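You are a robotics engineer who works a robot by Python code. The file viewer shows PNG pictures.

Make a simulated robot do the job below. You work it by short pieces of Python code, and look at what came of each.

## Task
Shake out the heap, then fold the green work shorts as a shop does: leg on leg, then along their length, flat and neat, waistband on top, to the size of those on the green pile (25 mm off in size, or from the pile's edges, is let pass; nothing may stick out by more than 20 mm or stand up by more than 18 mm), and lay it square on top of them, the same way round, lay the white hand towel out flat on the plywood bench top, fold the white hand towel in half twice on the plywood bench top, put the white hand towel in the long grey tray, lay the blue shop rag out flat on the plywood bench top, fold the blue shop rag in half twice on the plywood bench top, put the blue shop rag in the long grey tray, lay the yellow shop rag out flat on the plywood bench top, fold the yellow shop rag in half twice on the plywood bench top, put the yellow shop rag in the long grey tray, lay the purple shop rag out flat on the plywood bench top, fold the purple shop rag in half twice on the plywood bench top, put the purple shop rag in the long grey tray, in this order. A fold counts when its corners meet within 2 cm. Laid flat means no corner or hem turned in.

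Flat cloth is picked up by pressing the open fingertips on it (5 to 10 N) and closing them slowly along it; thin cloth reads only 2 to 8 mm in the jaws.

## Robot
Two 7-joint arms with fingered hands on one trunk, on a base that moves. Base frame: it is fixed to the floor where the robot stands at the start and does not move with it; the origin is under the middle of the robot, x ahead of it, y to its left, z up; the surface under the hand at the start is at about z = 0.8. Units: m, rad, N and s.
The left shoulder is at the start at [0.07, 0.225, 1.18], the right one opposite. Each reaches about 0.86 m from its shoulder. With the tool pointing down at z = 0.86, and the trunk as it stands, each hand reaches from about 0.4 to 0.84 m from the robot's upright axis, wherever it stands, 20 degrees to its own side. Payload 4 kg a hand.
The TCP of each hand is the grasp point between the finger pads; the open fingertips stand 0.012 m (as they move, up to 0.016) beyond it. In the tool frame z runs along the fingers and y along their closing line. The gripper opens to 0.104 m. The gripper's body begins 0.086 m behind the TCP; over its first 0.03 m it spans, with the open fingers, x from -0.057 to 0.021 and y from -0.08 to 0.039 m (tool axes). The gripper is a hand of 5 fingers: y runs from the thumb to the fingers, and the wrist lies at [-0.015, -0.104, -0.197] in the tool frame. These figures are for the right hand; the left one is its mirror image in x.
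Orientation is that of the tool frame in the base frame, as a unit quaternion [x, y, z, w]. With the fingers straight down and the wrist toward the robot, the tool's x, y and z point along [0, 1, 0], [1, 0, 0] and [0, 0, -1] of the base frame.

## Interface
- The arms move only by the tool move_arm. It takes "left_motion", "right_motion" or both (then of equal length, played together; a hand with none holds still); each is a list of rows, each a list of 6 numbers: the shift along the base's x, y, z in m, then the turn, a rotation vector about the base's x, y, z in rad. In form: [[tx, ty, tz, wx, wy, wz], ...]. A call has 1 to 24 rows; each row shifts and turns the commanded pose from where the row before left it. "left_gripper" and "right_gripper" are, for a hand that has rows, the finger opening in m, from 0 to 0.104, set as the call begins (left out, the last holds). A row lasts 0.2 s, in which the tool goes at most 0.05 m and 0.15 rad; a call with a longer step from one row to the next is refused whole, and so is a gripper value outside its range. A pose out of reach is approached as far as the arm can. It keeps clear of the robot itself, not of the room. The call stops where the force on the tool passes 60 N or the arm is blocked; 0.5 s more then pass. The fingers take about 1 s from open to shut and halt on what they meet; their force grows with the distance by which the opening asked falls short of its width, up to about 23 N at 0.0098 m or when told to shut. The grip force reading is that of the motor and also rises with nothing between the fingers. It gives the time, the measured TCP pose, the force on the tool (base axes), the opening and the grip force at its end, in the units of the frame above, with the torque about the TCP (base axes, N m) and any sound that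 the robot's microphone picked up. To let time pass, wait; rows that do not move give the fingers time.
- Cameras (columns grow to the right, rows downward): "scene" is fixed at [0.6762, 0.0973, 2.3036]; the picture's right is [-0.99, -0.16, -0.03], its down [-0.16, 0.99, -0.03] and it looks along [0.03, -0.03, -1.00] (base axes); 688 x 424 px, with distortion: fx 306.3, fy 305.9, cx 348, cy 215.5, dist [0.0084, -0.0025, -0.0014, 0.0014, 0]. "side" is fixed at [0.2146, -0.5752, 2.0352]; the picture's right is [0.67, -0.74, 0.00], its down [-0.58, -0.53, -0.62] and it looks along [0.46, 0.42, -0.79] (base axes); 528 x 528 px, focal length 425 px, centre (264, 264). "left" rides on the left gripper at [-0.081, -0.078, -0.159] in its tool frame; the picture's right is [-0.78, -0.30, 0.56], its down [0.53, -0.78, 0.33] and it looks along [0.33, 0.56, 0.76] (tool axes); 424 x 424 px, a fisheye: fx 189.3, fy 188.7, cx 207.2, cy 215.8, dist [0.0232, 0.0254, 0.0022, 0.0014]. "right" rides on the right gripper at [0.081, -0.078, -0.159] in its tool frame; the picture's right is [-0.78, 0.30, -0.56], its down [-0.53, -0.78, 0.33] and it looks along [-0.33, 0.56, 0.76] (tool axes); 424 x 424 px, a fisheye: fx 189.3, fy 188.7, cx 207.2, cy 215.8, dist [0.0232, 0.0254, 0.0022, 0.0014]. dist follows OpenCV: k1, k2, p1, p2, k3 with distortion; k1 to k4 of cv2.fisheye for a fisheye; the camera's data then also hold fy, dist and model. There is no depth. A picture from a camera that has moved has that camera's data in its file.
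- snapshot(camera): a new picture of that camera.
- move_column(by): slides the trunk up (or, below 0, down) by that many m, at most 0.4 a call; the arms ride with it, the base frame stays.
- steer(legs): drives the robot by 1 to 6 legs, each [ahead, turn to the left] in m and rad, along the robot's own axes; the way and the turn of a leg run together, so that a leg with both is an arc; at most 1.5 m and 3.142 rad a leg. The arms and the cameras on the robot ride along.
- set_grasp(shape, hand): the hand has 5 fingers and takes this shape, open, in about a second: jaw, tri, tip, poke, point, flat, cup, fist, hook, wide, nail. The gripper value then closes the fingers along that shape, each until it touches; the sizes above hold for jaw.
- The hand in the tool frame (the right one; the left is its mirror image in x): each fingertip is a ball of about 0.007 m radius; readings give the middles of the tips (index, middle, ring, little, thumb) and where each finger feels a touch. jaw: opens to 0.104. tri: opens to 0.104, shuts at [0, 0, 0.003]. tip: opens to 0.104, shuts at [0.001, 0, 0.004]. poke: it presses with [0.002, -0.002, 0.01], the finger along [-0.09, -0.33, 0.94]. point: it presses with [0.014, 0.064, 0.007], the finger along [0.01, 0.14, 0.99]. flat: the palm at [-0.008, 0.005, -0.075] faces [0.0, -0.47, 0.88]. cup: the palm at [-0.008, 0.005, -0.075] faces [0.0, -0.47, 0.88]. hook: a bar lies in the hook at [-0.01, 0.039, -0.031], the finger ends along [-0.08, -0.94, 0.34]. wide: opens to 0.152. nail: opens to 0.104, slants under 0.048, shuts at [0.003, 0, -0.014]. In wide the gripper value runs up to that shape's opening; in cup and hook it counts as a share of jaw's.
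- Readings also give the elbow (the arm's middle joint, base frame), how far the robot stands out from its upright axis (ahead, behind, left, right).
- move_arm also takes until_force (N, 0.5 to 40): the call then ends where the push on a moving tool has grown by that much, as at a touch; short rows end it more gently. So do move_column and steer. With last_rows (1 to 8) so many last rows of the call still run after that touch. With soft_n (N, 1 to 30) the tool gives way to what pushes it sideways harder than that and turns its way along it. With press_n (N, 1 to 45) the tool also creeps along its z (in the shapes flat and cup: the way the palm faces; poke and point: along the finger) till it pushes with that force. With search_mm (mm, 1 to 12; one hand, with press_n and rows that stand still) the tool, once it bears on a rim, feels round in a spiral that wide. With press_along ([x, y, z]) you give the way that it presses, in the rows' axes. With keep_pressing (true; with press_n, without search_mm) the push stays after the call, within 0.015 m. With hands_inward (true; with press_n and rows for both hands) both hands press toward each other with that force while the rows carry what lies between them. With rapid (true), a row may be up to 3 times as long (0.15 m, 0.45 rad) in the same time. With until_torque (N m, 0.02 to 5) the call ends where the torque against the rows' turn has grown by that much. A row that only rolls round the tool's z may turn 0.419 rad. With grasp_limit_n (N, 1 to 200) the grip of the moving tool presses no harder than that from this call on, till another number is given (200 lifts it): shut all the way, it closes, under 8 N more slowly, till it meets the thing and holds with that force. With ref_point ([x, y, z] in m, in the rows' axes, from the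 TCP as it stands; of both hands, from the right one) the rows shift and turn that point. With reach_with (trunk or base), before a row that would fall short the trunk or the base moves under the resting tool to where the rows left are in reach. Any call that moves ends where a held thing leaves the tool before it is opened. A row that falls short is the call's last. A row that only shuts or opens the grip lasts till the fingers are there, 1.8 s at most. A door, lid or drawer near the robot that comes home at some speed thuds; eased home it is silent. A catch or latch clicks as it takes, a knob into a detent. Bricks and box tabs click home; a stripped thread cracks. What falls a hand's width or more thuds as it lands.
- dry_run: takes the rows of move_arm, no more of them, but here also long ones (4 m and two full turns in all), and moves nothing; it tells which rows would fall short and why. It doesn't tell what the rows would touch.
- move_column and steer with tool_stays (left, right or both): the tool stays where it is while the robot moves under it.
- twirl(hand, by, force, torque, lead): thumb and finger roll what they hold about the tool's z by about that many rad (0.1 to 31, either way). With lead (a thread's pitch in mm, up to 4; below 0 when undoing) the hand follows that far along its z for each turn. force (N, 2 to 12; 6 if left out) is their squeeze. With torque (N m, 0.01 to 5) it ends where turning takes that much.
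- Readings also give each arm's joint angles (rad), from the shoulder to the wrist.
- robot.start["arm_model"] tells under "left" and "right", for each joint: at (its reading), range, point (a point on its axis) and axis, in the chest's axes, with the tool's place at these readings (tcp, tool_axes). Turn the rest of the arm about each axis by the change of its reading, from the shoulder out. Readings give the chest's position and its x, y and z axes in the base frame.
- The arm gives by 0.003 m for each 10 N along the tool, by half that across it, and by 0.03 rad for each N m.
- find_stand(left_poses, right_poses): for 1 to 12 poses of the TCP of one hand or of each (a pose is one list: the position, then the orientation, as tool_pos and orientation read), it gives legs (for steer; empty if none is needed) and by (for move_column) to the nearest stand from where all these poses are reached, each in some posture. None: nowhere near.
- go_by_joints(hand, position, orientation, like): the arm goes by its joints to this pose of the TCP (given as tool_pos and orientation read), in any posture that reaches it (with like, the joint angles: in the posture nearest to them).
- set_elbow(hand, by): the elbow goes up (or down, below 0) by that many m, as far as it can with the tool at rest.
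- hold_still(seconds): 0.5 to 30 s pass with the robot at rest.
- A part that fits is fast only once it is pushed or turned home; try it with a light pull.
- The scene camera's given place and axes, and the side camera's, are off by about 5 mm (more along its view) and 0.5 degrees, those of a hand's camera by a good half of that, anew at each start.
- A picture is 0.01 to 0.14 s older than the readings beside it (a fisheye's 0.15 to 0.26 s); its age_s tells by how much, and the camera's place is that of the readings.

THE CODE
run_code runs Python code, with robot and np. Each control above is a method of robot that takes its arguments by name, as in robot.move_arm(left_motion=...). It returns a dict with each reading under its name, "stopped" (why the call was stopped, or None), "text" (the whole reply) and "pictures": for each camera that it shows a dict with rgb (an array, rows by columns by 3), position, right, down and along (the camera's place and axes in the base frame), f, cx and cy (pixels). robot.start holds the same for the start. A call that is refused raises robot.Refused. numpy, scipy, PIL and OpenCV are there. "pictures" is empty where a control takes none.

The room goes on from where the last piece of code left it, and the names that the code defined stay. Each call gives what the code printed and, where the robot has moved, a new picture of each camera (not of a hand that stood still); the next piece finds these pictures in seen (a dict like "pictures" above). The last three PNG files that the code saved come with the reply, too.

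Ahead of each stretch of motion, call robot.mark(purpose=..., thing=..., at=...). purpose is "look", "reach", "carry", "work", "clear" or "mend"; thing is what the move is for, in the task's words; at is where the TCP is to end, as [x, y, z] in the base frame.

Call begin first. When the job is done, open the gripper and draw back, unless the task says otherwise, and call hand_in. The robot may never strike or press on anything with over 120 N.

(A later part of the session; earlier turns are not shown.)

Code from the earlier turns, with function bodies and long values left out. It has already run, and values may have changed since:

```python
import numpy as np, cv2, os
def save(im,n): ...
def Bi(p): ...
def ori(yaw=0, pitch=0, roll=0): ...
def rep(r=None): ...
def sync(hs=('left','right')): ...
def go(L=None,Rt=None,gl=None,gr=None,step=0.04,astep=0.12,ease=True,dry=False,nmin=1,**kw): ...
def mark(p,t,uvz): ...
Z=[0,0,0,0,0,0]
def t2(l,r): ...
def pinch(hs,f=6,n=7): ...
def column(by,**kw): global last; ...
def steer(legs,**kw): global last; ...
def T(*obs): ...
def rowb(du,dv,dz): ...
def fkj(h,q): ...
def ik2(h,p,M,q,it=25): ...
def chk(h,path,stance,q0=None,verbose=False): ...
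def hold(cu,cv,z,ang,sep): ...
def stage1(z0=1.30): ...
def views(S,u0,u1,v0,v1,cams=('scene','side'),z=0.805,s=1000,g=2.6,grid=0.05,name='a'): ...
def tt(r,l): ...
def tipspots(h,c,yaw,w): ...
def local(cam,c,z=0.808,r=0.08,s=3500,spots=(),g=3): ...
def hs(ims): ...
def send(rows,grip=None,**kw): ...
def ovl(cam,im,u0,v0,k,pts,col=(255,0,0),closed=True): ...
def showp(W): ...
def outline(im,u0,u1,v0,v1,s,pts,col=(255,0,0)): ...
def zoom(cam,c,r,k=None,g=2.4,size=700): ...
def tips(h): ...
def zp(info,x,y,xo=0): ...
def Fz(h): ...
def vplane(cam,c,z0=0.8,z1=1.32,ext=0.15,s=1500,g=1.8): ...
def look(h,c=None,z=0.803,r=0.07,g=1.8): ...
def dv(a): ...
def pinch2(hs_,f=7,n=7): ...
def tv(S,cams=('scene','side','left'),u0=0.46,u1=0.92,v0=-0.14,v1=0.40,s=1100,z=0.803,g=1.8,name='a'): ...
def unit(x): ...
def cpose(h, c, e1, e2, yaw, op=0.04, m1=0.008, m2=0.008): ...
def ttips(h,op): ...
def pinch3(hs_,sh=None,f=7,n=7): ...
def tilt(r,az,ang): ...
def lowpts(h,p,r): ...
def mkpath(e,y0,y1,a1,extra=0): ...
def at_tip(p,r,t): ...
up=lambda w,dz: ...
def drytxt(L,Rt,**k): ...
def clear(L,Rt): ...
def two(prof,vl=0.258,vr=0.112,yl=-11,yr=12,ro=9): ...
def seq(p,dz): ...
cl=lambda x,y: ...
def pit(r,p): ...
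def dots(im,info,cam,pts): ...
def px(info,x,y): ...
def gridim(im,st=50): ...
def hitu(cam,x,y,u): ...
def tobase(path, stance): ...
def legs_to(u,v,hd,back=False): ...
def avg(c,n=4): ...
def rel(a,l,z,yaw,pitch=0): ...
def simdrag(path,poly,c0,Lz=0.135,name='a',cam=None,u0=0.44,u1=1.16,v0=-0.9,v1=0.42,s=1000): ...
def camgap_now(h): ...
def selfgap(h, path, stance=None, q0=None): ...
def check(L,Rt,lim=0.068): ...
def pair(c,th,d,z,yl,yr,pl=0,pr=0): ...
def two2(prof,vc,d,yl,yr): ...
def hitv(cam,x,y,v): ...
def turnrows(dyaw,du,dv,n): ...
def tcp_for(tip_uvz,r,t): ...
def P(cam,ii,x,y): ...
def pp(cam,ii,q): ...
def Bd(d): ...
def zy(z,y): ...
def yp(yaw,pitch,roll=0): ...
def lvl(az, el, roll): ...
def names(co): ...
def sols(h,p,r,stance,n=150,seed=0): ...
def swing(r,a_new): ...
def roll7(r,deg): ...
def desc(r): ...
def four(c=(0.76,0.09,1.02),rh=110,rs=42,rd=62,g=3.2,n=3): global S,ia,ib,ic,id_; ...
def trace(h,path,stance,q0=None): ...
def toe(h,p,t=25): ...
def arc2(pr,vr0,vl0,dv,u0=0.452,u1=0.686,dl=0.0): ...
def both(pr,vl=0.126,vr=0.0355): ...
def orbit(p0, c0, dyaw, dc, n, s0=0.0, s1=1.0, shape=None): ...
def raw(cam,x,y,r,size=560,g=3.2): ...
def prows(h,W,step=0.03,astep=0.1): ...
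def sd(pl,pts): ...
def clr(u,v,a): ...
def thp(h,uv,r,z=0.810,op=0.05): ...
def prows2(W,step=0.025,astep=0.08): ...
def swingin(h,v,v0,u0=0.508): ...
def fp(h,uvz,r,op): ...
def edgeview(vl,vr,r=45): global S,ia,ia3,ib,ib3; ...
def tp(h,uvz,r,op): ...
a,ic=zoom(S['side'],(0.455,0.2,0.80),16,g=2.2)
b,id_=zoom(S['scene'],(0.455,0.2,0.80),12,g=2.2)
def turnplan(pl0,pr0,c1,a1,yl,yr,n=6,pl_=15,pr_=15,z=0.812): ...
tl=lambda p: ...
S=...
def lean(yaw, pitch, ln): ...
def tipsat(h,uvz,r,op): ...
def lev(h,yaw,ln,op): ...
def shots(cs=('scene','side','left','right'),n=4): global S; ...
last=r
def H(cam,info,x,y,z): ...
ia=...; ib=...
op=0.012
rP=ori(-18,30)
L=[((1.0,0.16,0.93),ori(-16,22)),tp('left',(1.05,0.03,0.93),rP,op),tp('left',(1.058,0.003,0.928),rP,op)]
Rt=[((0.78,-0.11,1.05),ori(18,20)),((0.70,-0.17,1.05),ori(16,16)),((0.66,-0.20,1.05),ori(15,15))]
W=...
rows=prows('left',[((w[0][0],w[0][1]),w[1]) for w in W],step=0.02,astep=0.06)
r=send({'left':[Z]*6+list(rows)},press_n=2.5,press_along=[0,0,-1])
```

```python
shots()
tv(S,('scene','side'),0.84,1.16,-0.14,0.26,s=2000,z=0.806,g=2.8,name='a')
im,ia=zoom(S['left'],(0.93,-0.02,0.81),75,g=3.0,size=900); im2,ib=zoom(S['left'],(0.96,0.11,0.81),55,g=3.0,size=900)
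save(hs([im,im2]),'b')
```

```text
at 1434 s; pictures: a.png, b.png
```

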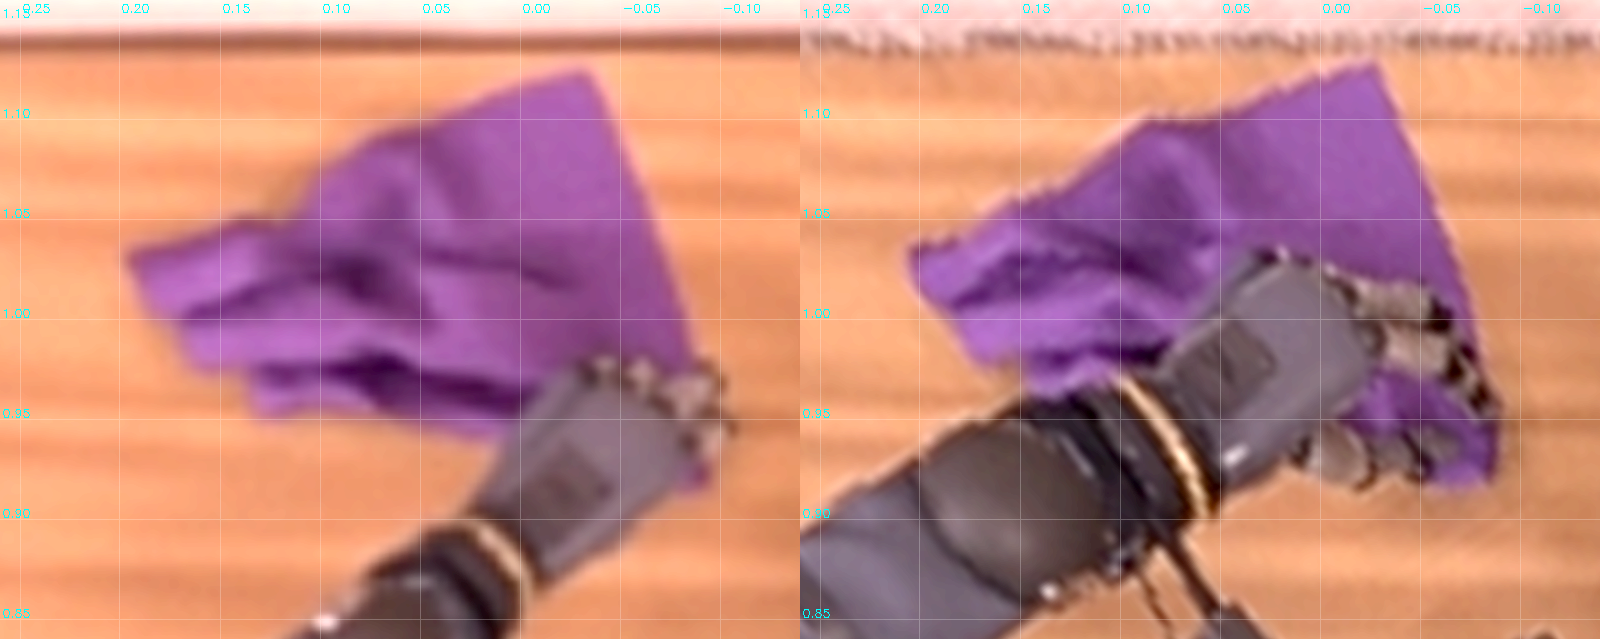

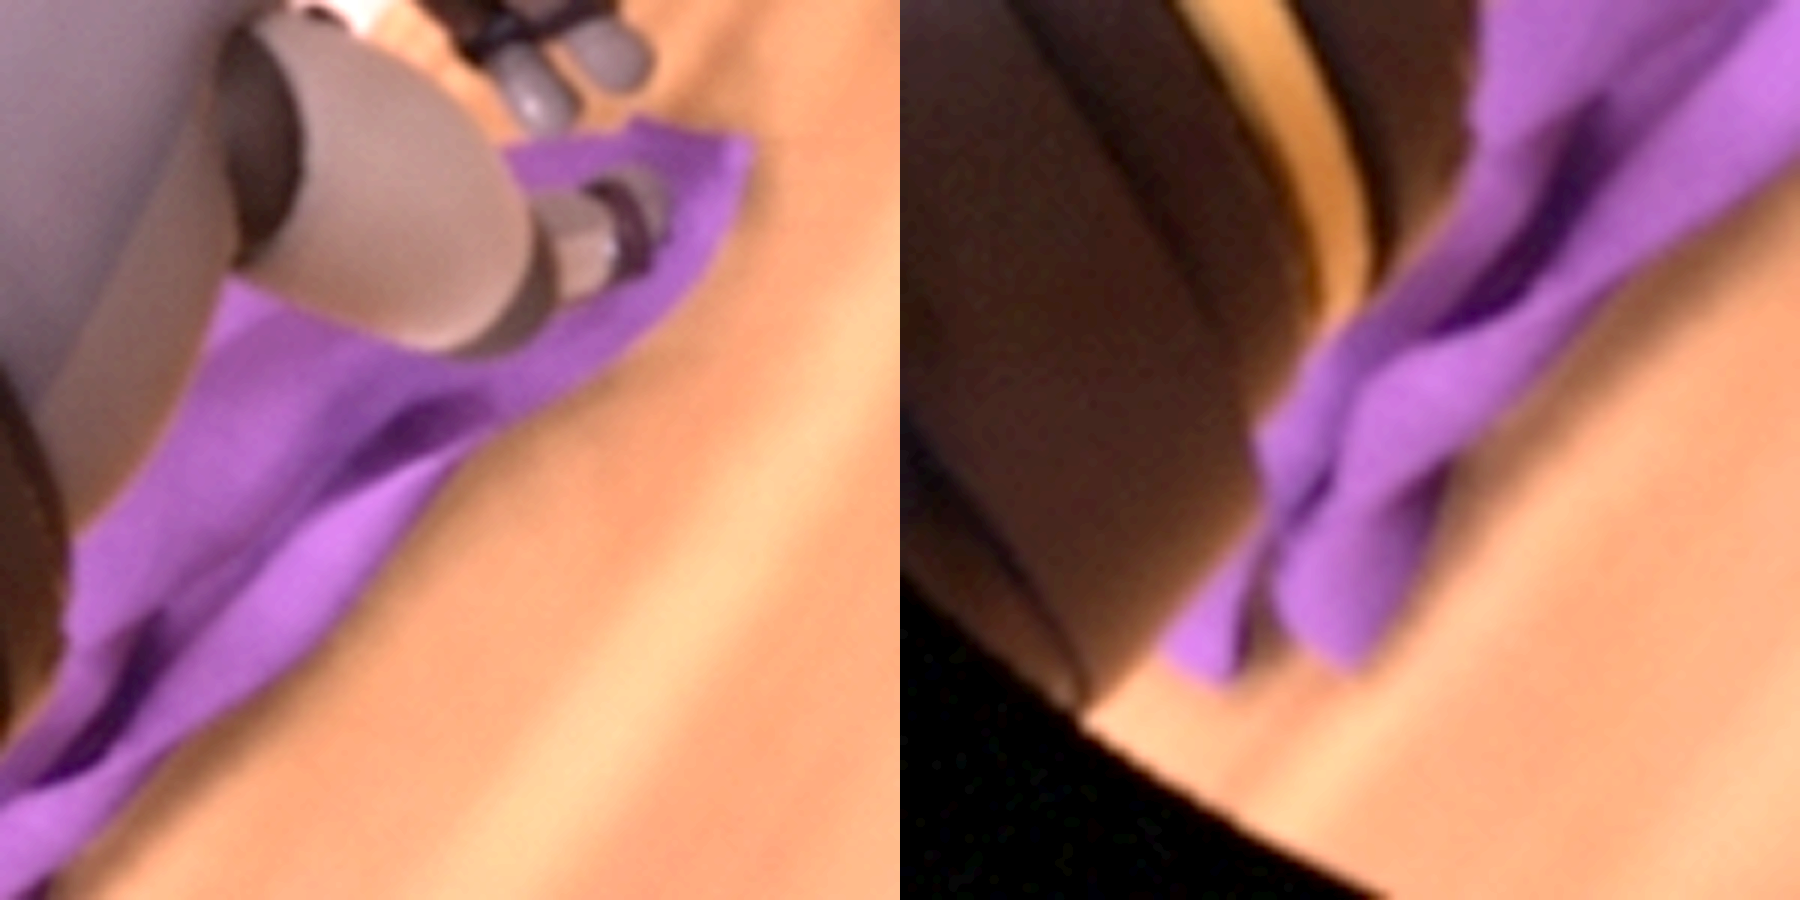

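```python
mark('reach','purple shop rag',(0.94,0.12,0.90))
r=column(0.08); sync()
r=steer([[0,0.267]]); sync(); rep(r)
shots()
tv(S,('scene','side'),0.84,1.16,-0.14,0.26,s=2000,z=0.806,g=2.8,name='a')
im,ia=zoom(S['left'],(0.98,0.03,0.81),110,g=3.0,size=900); im2,ib=zoom(S['right'],(0.98,0.03,0.81),55,g=3.0,size=900)
save(hs([im,im2]),'b')
```

```text
base uv [0.221 0.053] heading 0.1 None
t 1437.4 stopped None base [0.2111, 0.0852, 0.151] chest z 1.2437
  left uvz [0.9467 0.1201 0.8982] yaw -30 z [ 0.43 -0.25 -0.87] F [-0.6, -0.2, 0.1] w 0.0135 g 0.0 q [ 0.91  0.44 -1.14  1.2   0.55 -0.32  0.47] el [0.54 0.4  1.06]
  right uvz [ 0.7106 -0.0762  1.0527] yaw 30 z [ 0.22  0.13 -0.97] F [-0.3, -0.6, -0.4] w 0.0498 g 0.0 q [ 0.84  0.93 -0.83  2.3   0.8  -1.18  0.65] el [ 0.45 -0.43  1.11]
at 1437 s; pictures: scene, right, left, side, a.png, b.png
```

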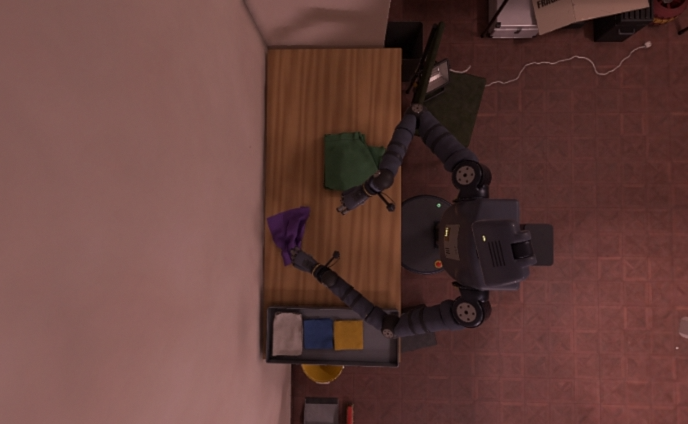

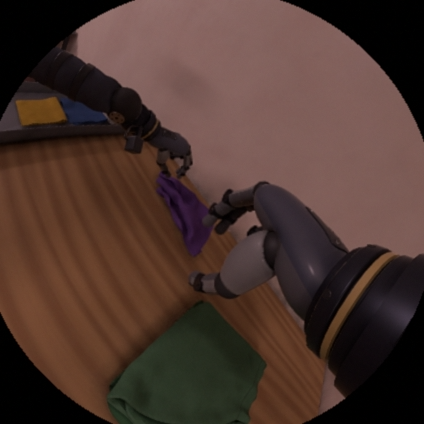

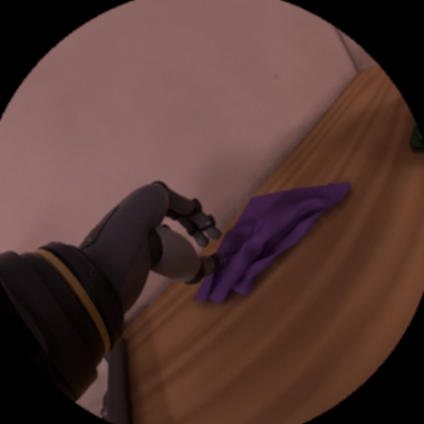

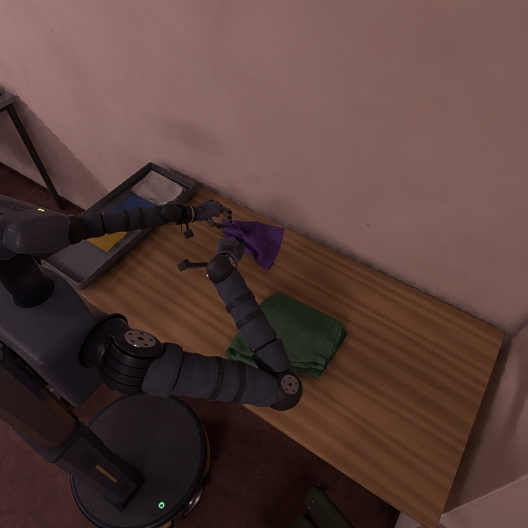

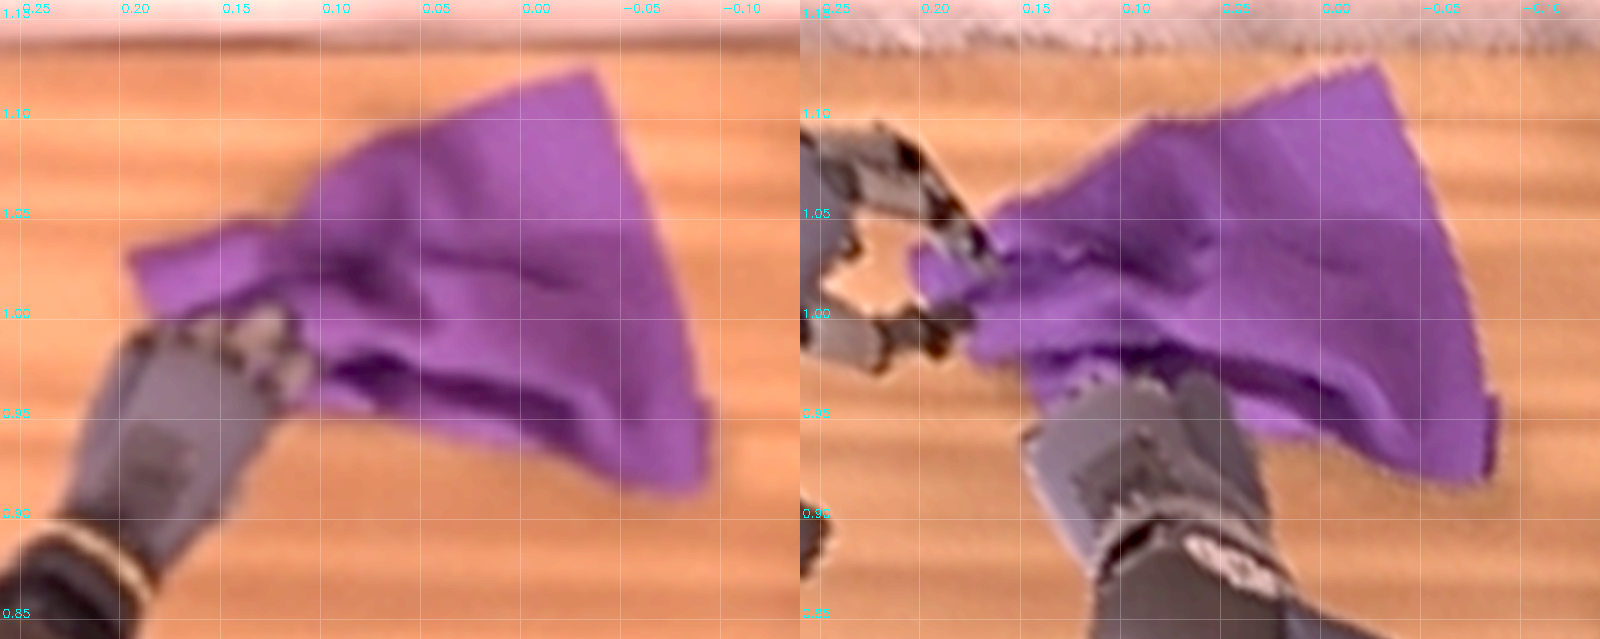

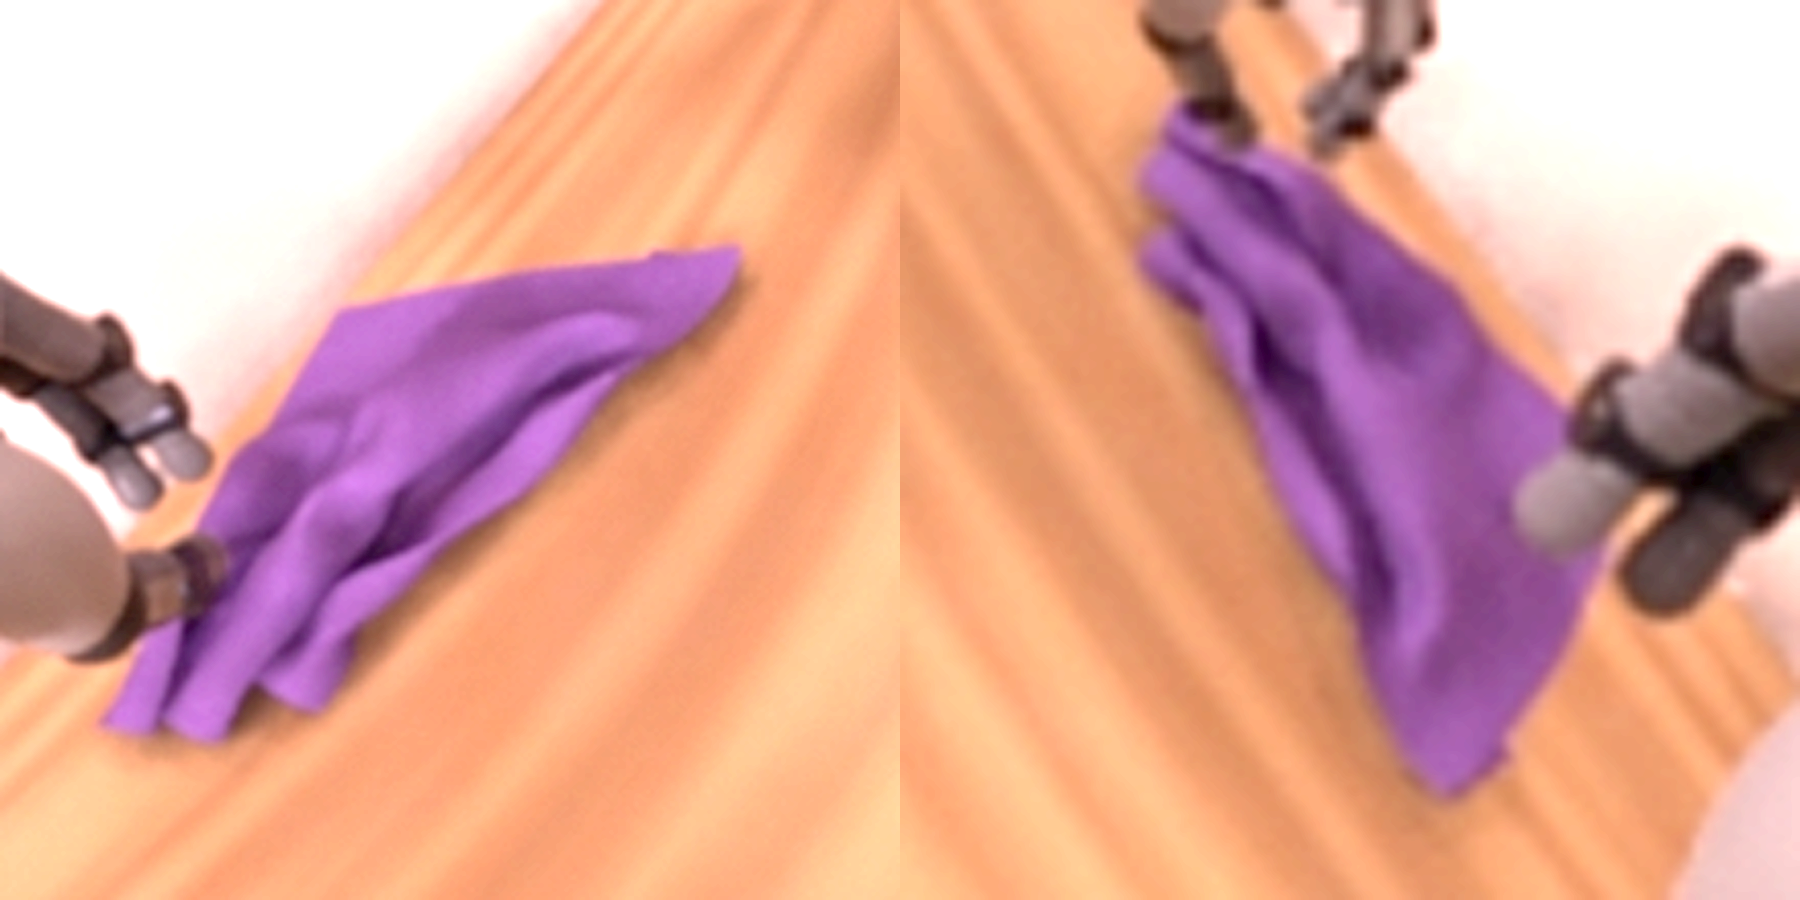

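```python
print('B tip',T(P(S['left'],ia,322,712),P(S['right'],ib,243,268)))
print('A tip',T(P(S['left'],ia,741,247),P(S['right'],ib,548,798)))
for z in (0.803,0.812,0.82):
    print(z,[H('left',ia,x,y,z).tolist() for x,y in [(322,712),(262,685),(352,655),(315,660),(400,580),(520,490),(680,290)]])
```

```text
B tip (array([0.9507, 0.1302, 0.8056]), array([0.0005, 0.0005]))
A tip (array([ 0.9183, -0.0873,  0.8103]), array([0.0013, 0.0013]))
0.803 [[0.9524, 0.1304, 0.803], [0.9821, 0.1382, 0.803], [0.9598, 0.1099, 0.803], [0.9712, 0.1192, 0.803], [0.9661, 0.0796, 0.803], [0.9488, 0.0315, 0.803], [0.9403, -0.0702, 0.803]]
0.812 [[0.9443, 0.1301, 0.812], [0.9726, 0.1375, 0.812], [0.9513, 0.1105, 0.812], [0.9622, 0.1194, 0.812], [0.9573, 0.0816, 0.812], [0.9409, 0.0358, 0.812], [0.9328, -0.0612, 0.812]]
0.82 [[0.9371, 0.1297, 0.82], [0.9642, 0.1368, 0.82], [0.9438, 0.111, 0.82], [0.9542, 0.1195, 0.82], [0.9496, 0.0834, 0.82], [0.9338, 0.0395, 0.82], [0.9261, -0.0532, 0.82]]
at 1437 s; pictures: none, as the robot has not moved
```

```python
op=0.05
rl,rr=ori(-28,22),ori(28,22)
L=[tp('left',(0.955,0.118,0.875),rl,op),tp('left',(0.962,0.115,0.86),rl,op),tp('left',(0.964,0.114,0.845),rl,op)]
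Rt=[((0.82,-0.065,0.97),ori(29,18)),tp('right',(0.92,-0.066,0.875),rr,op),tp('right',(0.94,-0.066,0.845),rr,op)]
DL=[tp('left',(0.964,0.114,0.81),rl,op),tp('left',(0.84,0.152,0.81),ori(-22,20),op),tp('left',(0.72,0.178,0.81),ori(-20,16),op)]
DR=[tp('right',(0.94,-0.066,0.81),rr,op),tp('right',(0.83,-0.042,0.81),ori(30,20),op),tp('right',(0.72,-0.027,0.81),ori(30,16),op)]
ok=check(L+DL,Rt+DR)
if ok:
    mark('reach','purple shop rag',(0.964,0.114,0.83))
    r=go(L,Rt,gl=op,gr=op,step=0.04); rep(r)
    print(np.round(tips('left')[4],4),np.round(tips('right')[4],4))
    shots(('scene','side','left','right'))
    im,ia=zoom(S['left'],(0.96,0.11,0.81),70,g=3.0,size=800); im2,ib=zoom(S['right'],(0.94,-0.05,0.81),70,g=3.0,size=800)
    save(hs([im,im2]),'b')
```

```text
every row is in reach | left cam/forearm [0.107, 0.107, 0.107, 0.106, 0.107, 0.107] | right cam/forearm [0.107, 0.107, 0.107, 0.106, 0.107, 0.107] | hands 0.092
t 1440.0 stopped None base [0.2111, 0.0851, 0.151] chest z 1.2436
  left uvz [0.989  0.1015 0.8609] yaw -28 z [ 0.33 -0.17 -0.93] F [0.5, -0.3, 0.4] w 0.0496 g 0.2 q [ 1.1   0.21 -1.38  0.74  1.05 -0.26  0.16] el [0.58 0.33 1.1 ]
  right uvz [ 0.9642 -0.0513  0.8595] yaw 28 z [ 0.33  0.17 -0.93] F [-0.3, 0.9, -0.5] w 0.0498 g 0.1 q [ 0.94  0.39 -1.1   0.98  0.95 -0.37  0.03] el [ 0.55 -0.28  1.07]
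[0.963  0.1149 0.846 ] [ 0.938  -0.0653  0.8443]
at 1440 s; pictures: scene, right, left, side, b.png
```

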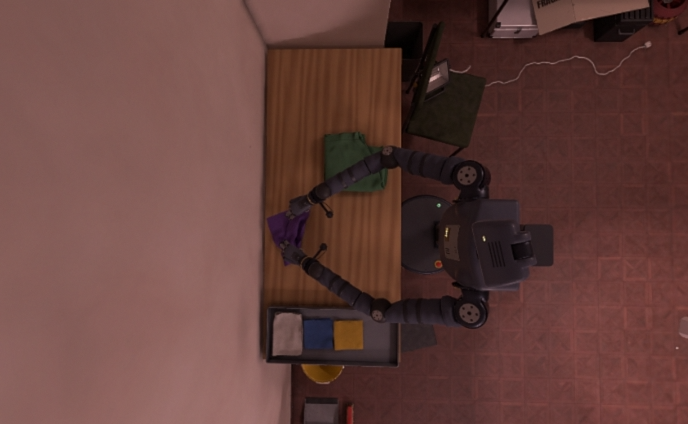

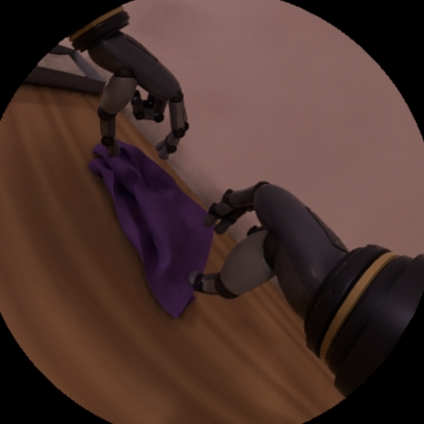

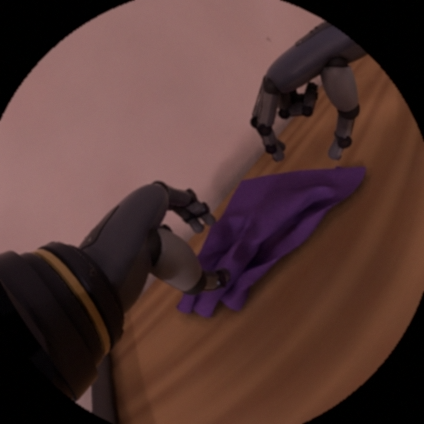

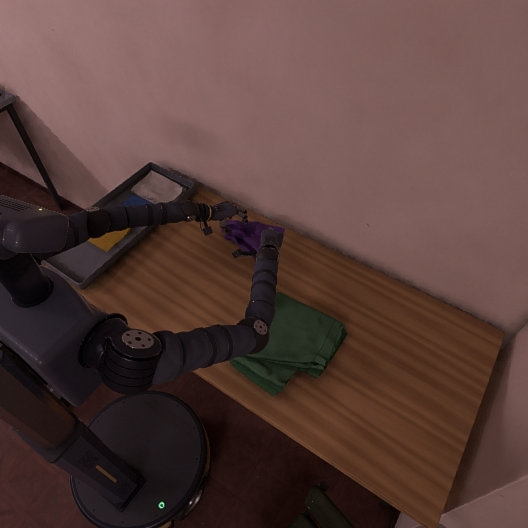

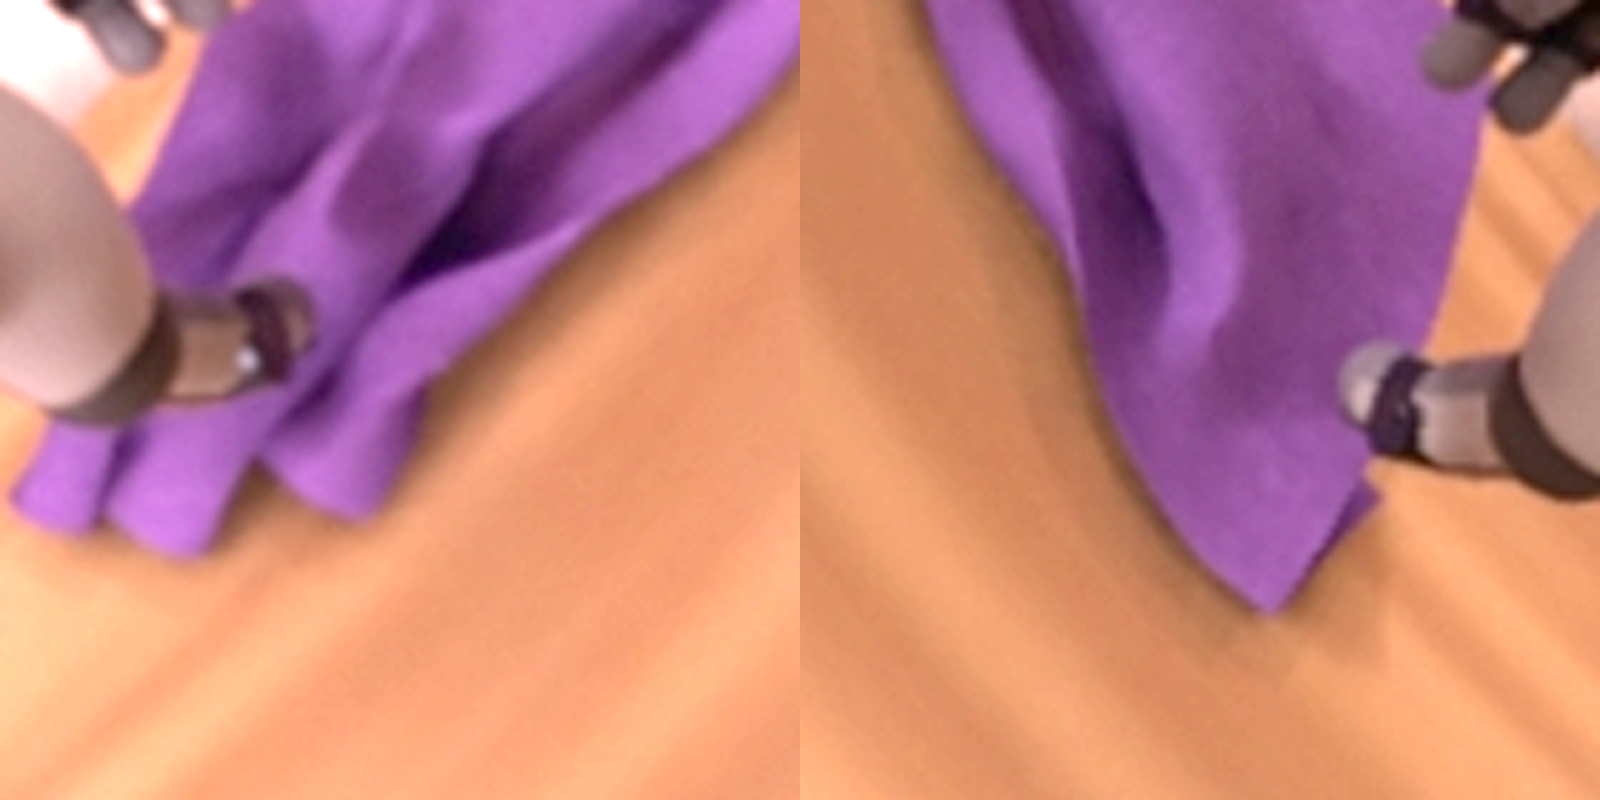

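```python
r=go([tp('left',(0.963,0.115,0.813),rl,op)],[tp('right',(0.94,-0.066,0.813),rr,op)],step=0.02)
mark('work','purple shop rag',(0.745,0.17,0.82))
W={'left':DL[1:],'right':DR[1:]}
rows=prows2(W,step=0.022)
print({h:len(rows[h]) for h in rows})
r=send({h:[Z]*6+list(rows[h]) for h in rows},press_n=2.5,press_along=[0,0,-1]); rep(r)
print(np.round(tips('left')[4],4),np.round(tips('right')[4],4))
shots()
tv(S,('scene','side'),0.64,1.06,-0.12,0.30,s=1800,z=0.806,g=2.8,name='a')
im,ia=zoom(S['left'],(0.78,0.08,0.81),130,g=3.0,size=800); im2,ib=zoom(S['right'],(0.78,0.08,0.81),130,g=3.0,size=800)
save(hs([im,im2]),'b')
```

```text
{'left': 13, 'right': 13}
t 1445.2 stopped None base [0.2111, 0.0852, 0.151] chest z 1.2436
  left uvz [0.7482 0.1668 0.821 ] yaw -20 z [ 0.26 -0.1  -0.96] F [-0.2, -0.1, 2.0] w 0.0507 g 0.1 q [ 0.37  0.64 -0.89  1.86  0.11 -0.82  0.75] el [0.4  0.46 0.99]
  right uvz [ 0.7468 -0.0117  0.8231] yaw 30 z [ 0.24  0.14 -0.96] F [0.1, -0.7, 0.4] w 0.0517 g 0.0 q [ 0.36  0.54 -0.84  1.81  0.26 -0.78  0.46] el [ 0.41 -0.32  0.97]
[0.7193 0.1768 0.809 ] [ 0.718  -0.0285  0.8116]
at 1445 s; pictures: scene, right, left, side, a.png, b.png
```

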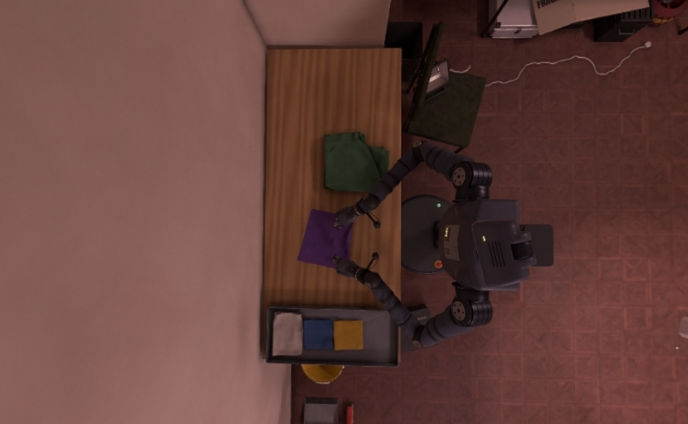

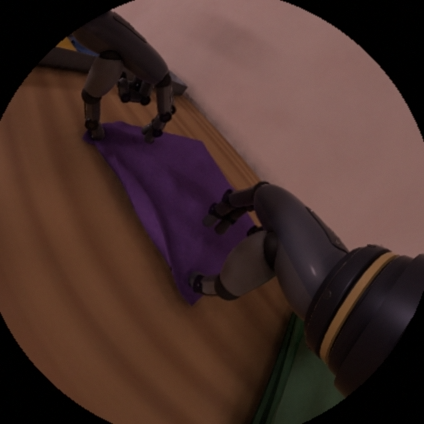

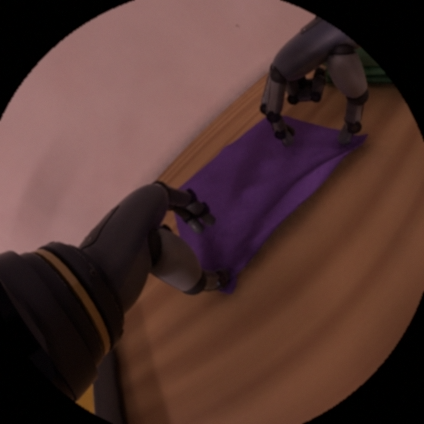

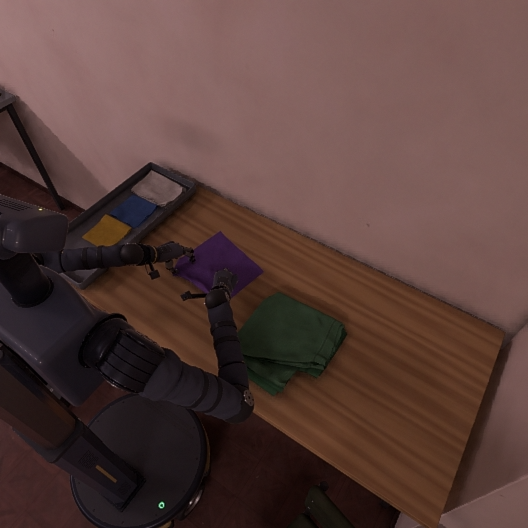

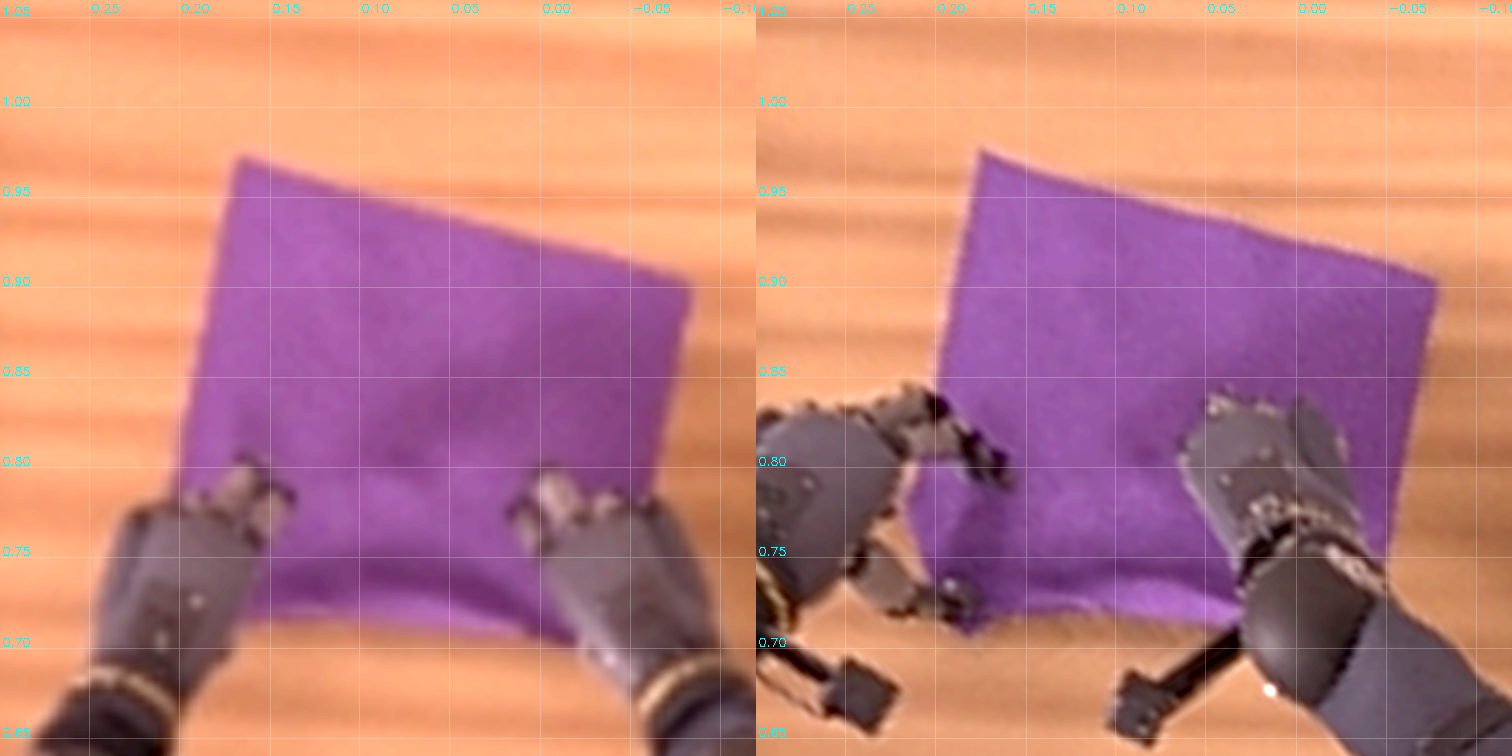

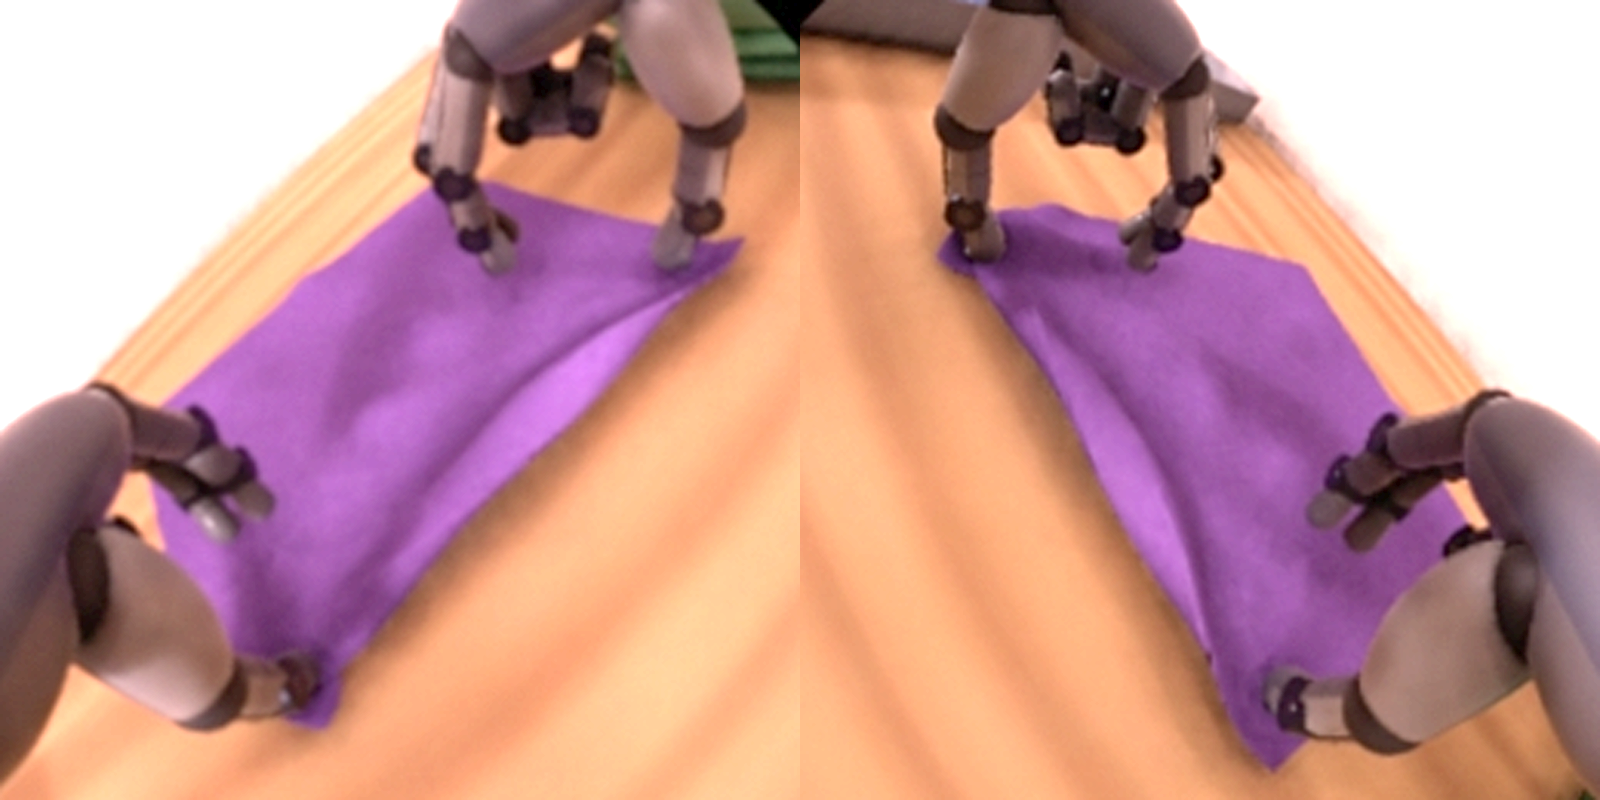

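```python
mark('work','purple shop rag',(0.60,0.19,0.82))
r=send({'left':[rowb(-0.006,0.007,0)]*3,'right':[rowb(-0.006,0,0)]*3},press_n=2.5,press_along=[0,0,-1],keep_pressing=True); rep(r)
r=steer([[-0.126,0]]); sync(); rep(r)
print(np.round(tips('left')[4],4),np.round(tips('right')[4],4))
shots()
tv(S,('scene','side'),0.48,0.90,-0.12,0.30,s=1800,z=0.806,g=2.8,name='a')
im,ia=zoom(S['left'],(0.64,0.08,0.81),130,g=3.0,size=800); im2,ib=zoom(S['right'],(0.64,0.08,0.81),130,g=3.0,size=800)
save(hs([im,im2]),'b')
```

```text
t 1446.3 stopped None base [0.2111, 0.0852, 0.151] chest z 1.2436
  left uvz [0.7307 0.1874 0.8222] yaw -20 z [ 0.26 -0.1  -0.96] F [0.2, -2.2, 3.4] w 0.0483 g 0.0 q [ 0.31  0.71 -0.87  1.92  0.1  -0.8   0.77] el [0.38 0.48 1.  ]
  right uvz [ 0.7285 -0.0118  0.822 ] yaw 30 z [ 0.24  0.14 -0.96] F [-0.4, 0.6, 1.5] w 0.0497 g 0.3 q [ 0.31  0.55 -0.83  1.87  0.22 -0.79  0.48] el [ 0.39 -0.33  0.97]
base uv [0.094 0.054] heading 0.0 None
t 1448.2 stopped None base [0.0853, 0.0672, 0.15] chest z 1.244
  left uvz [0.6025 0.1869 0.8227] yaw -20 z [ 0.26 -0.1  -0.96] F [-0.5, 0.8, 3.0] w 0.0516 g 0.0 q [ 0.32  0.71 -0.87  1.92  0.11 -0.8   0.77] el [0.26 0.48 1.  ]
  right uvz [ 0.6017 -0.0111  0.8224] yaw 30 z [ 0.24  0.14 -0.96] F [-0.4, 0.6, 2.9] w 0.051 g 0.0 q [ 0.32  0.55 -0.83  1.87  0.23 -0.8   0.48] el [ 0.27 -0.33  0.97]
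[0.573  0.1975 0.8105] [ 0.5747 -0.0267  0.8097]
at 1448 s; pictures: scene, right, left, side, a.png, b.png
```

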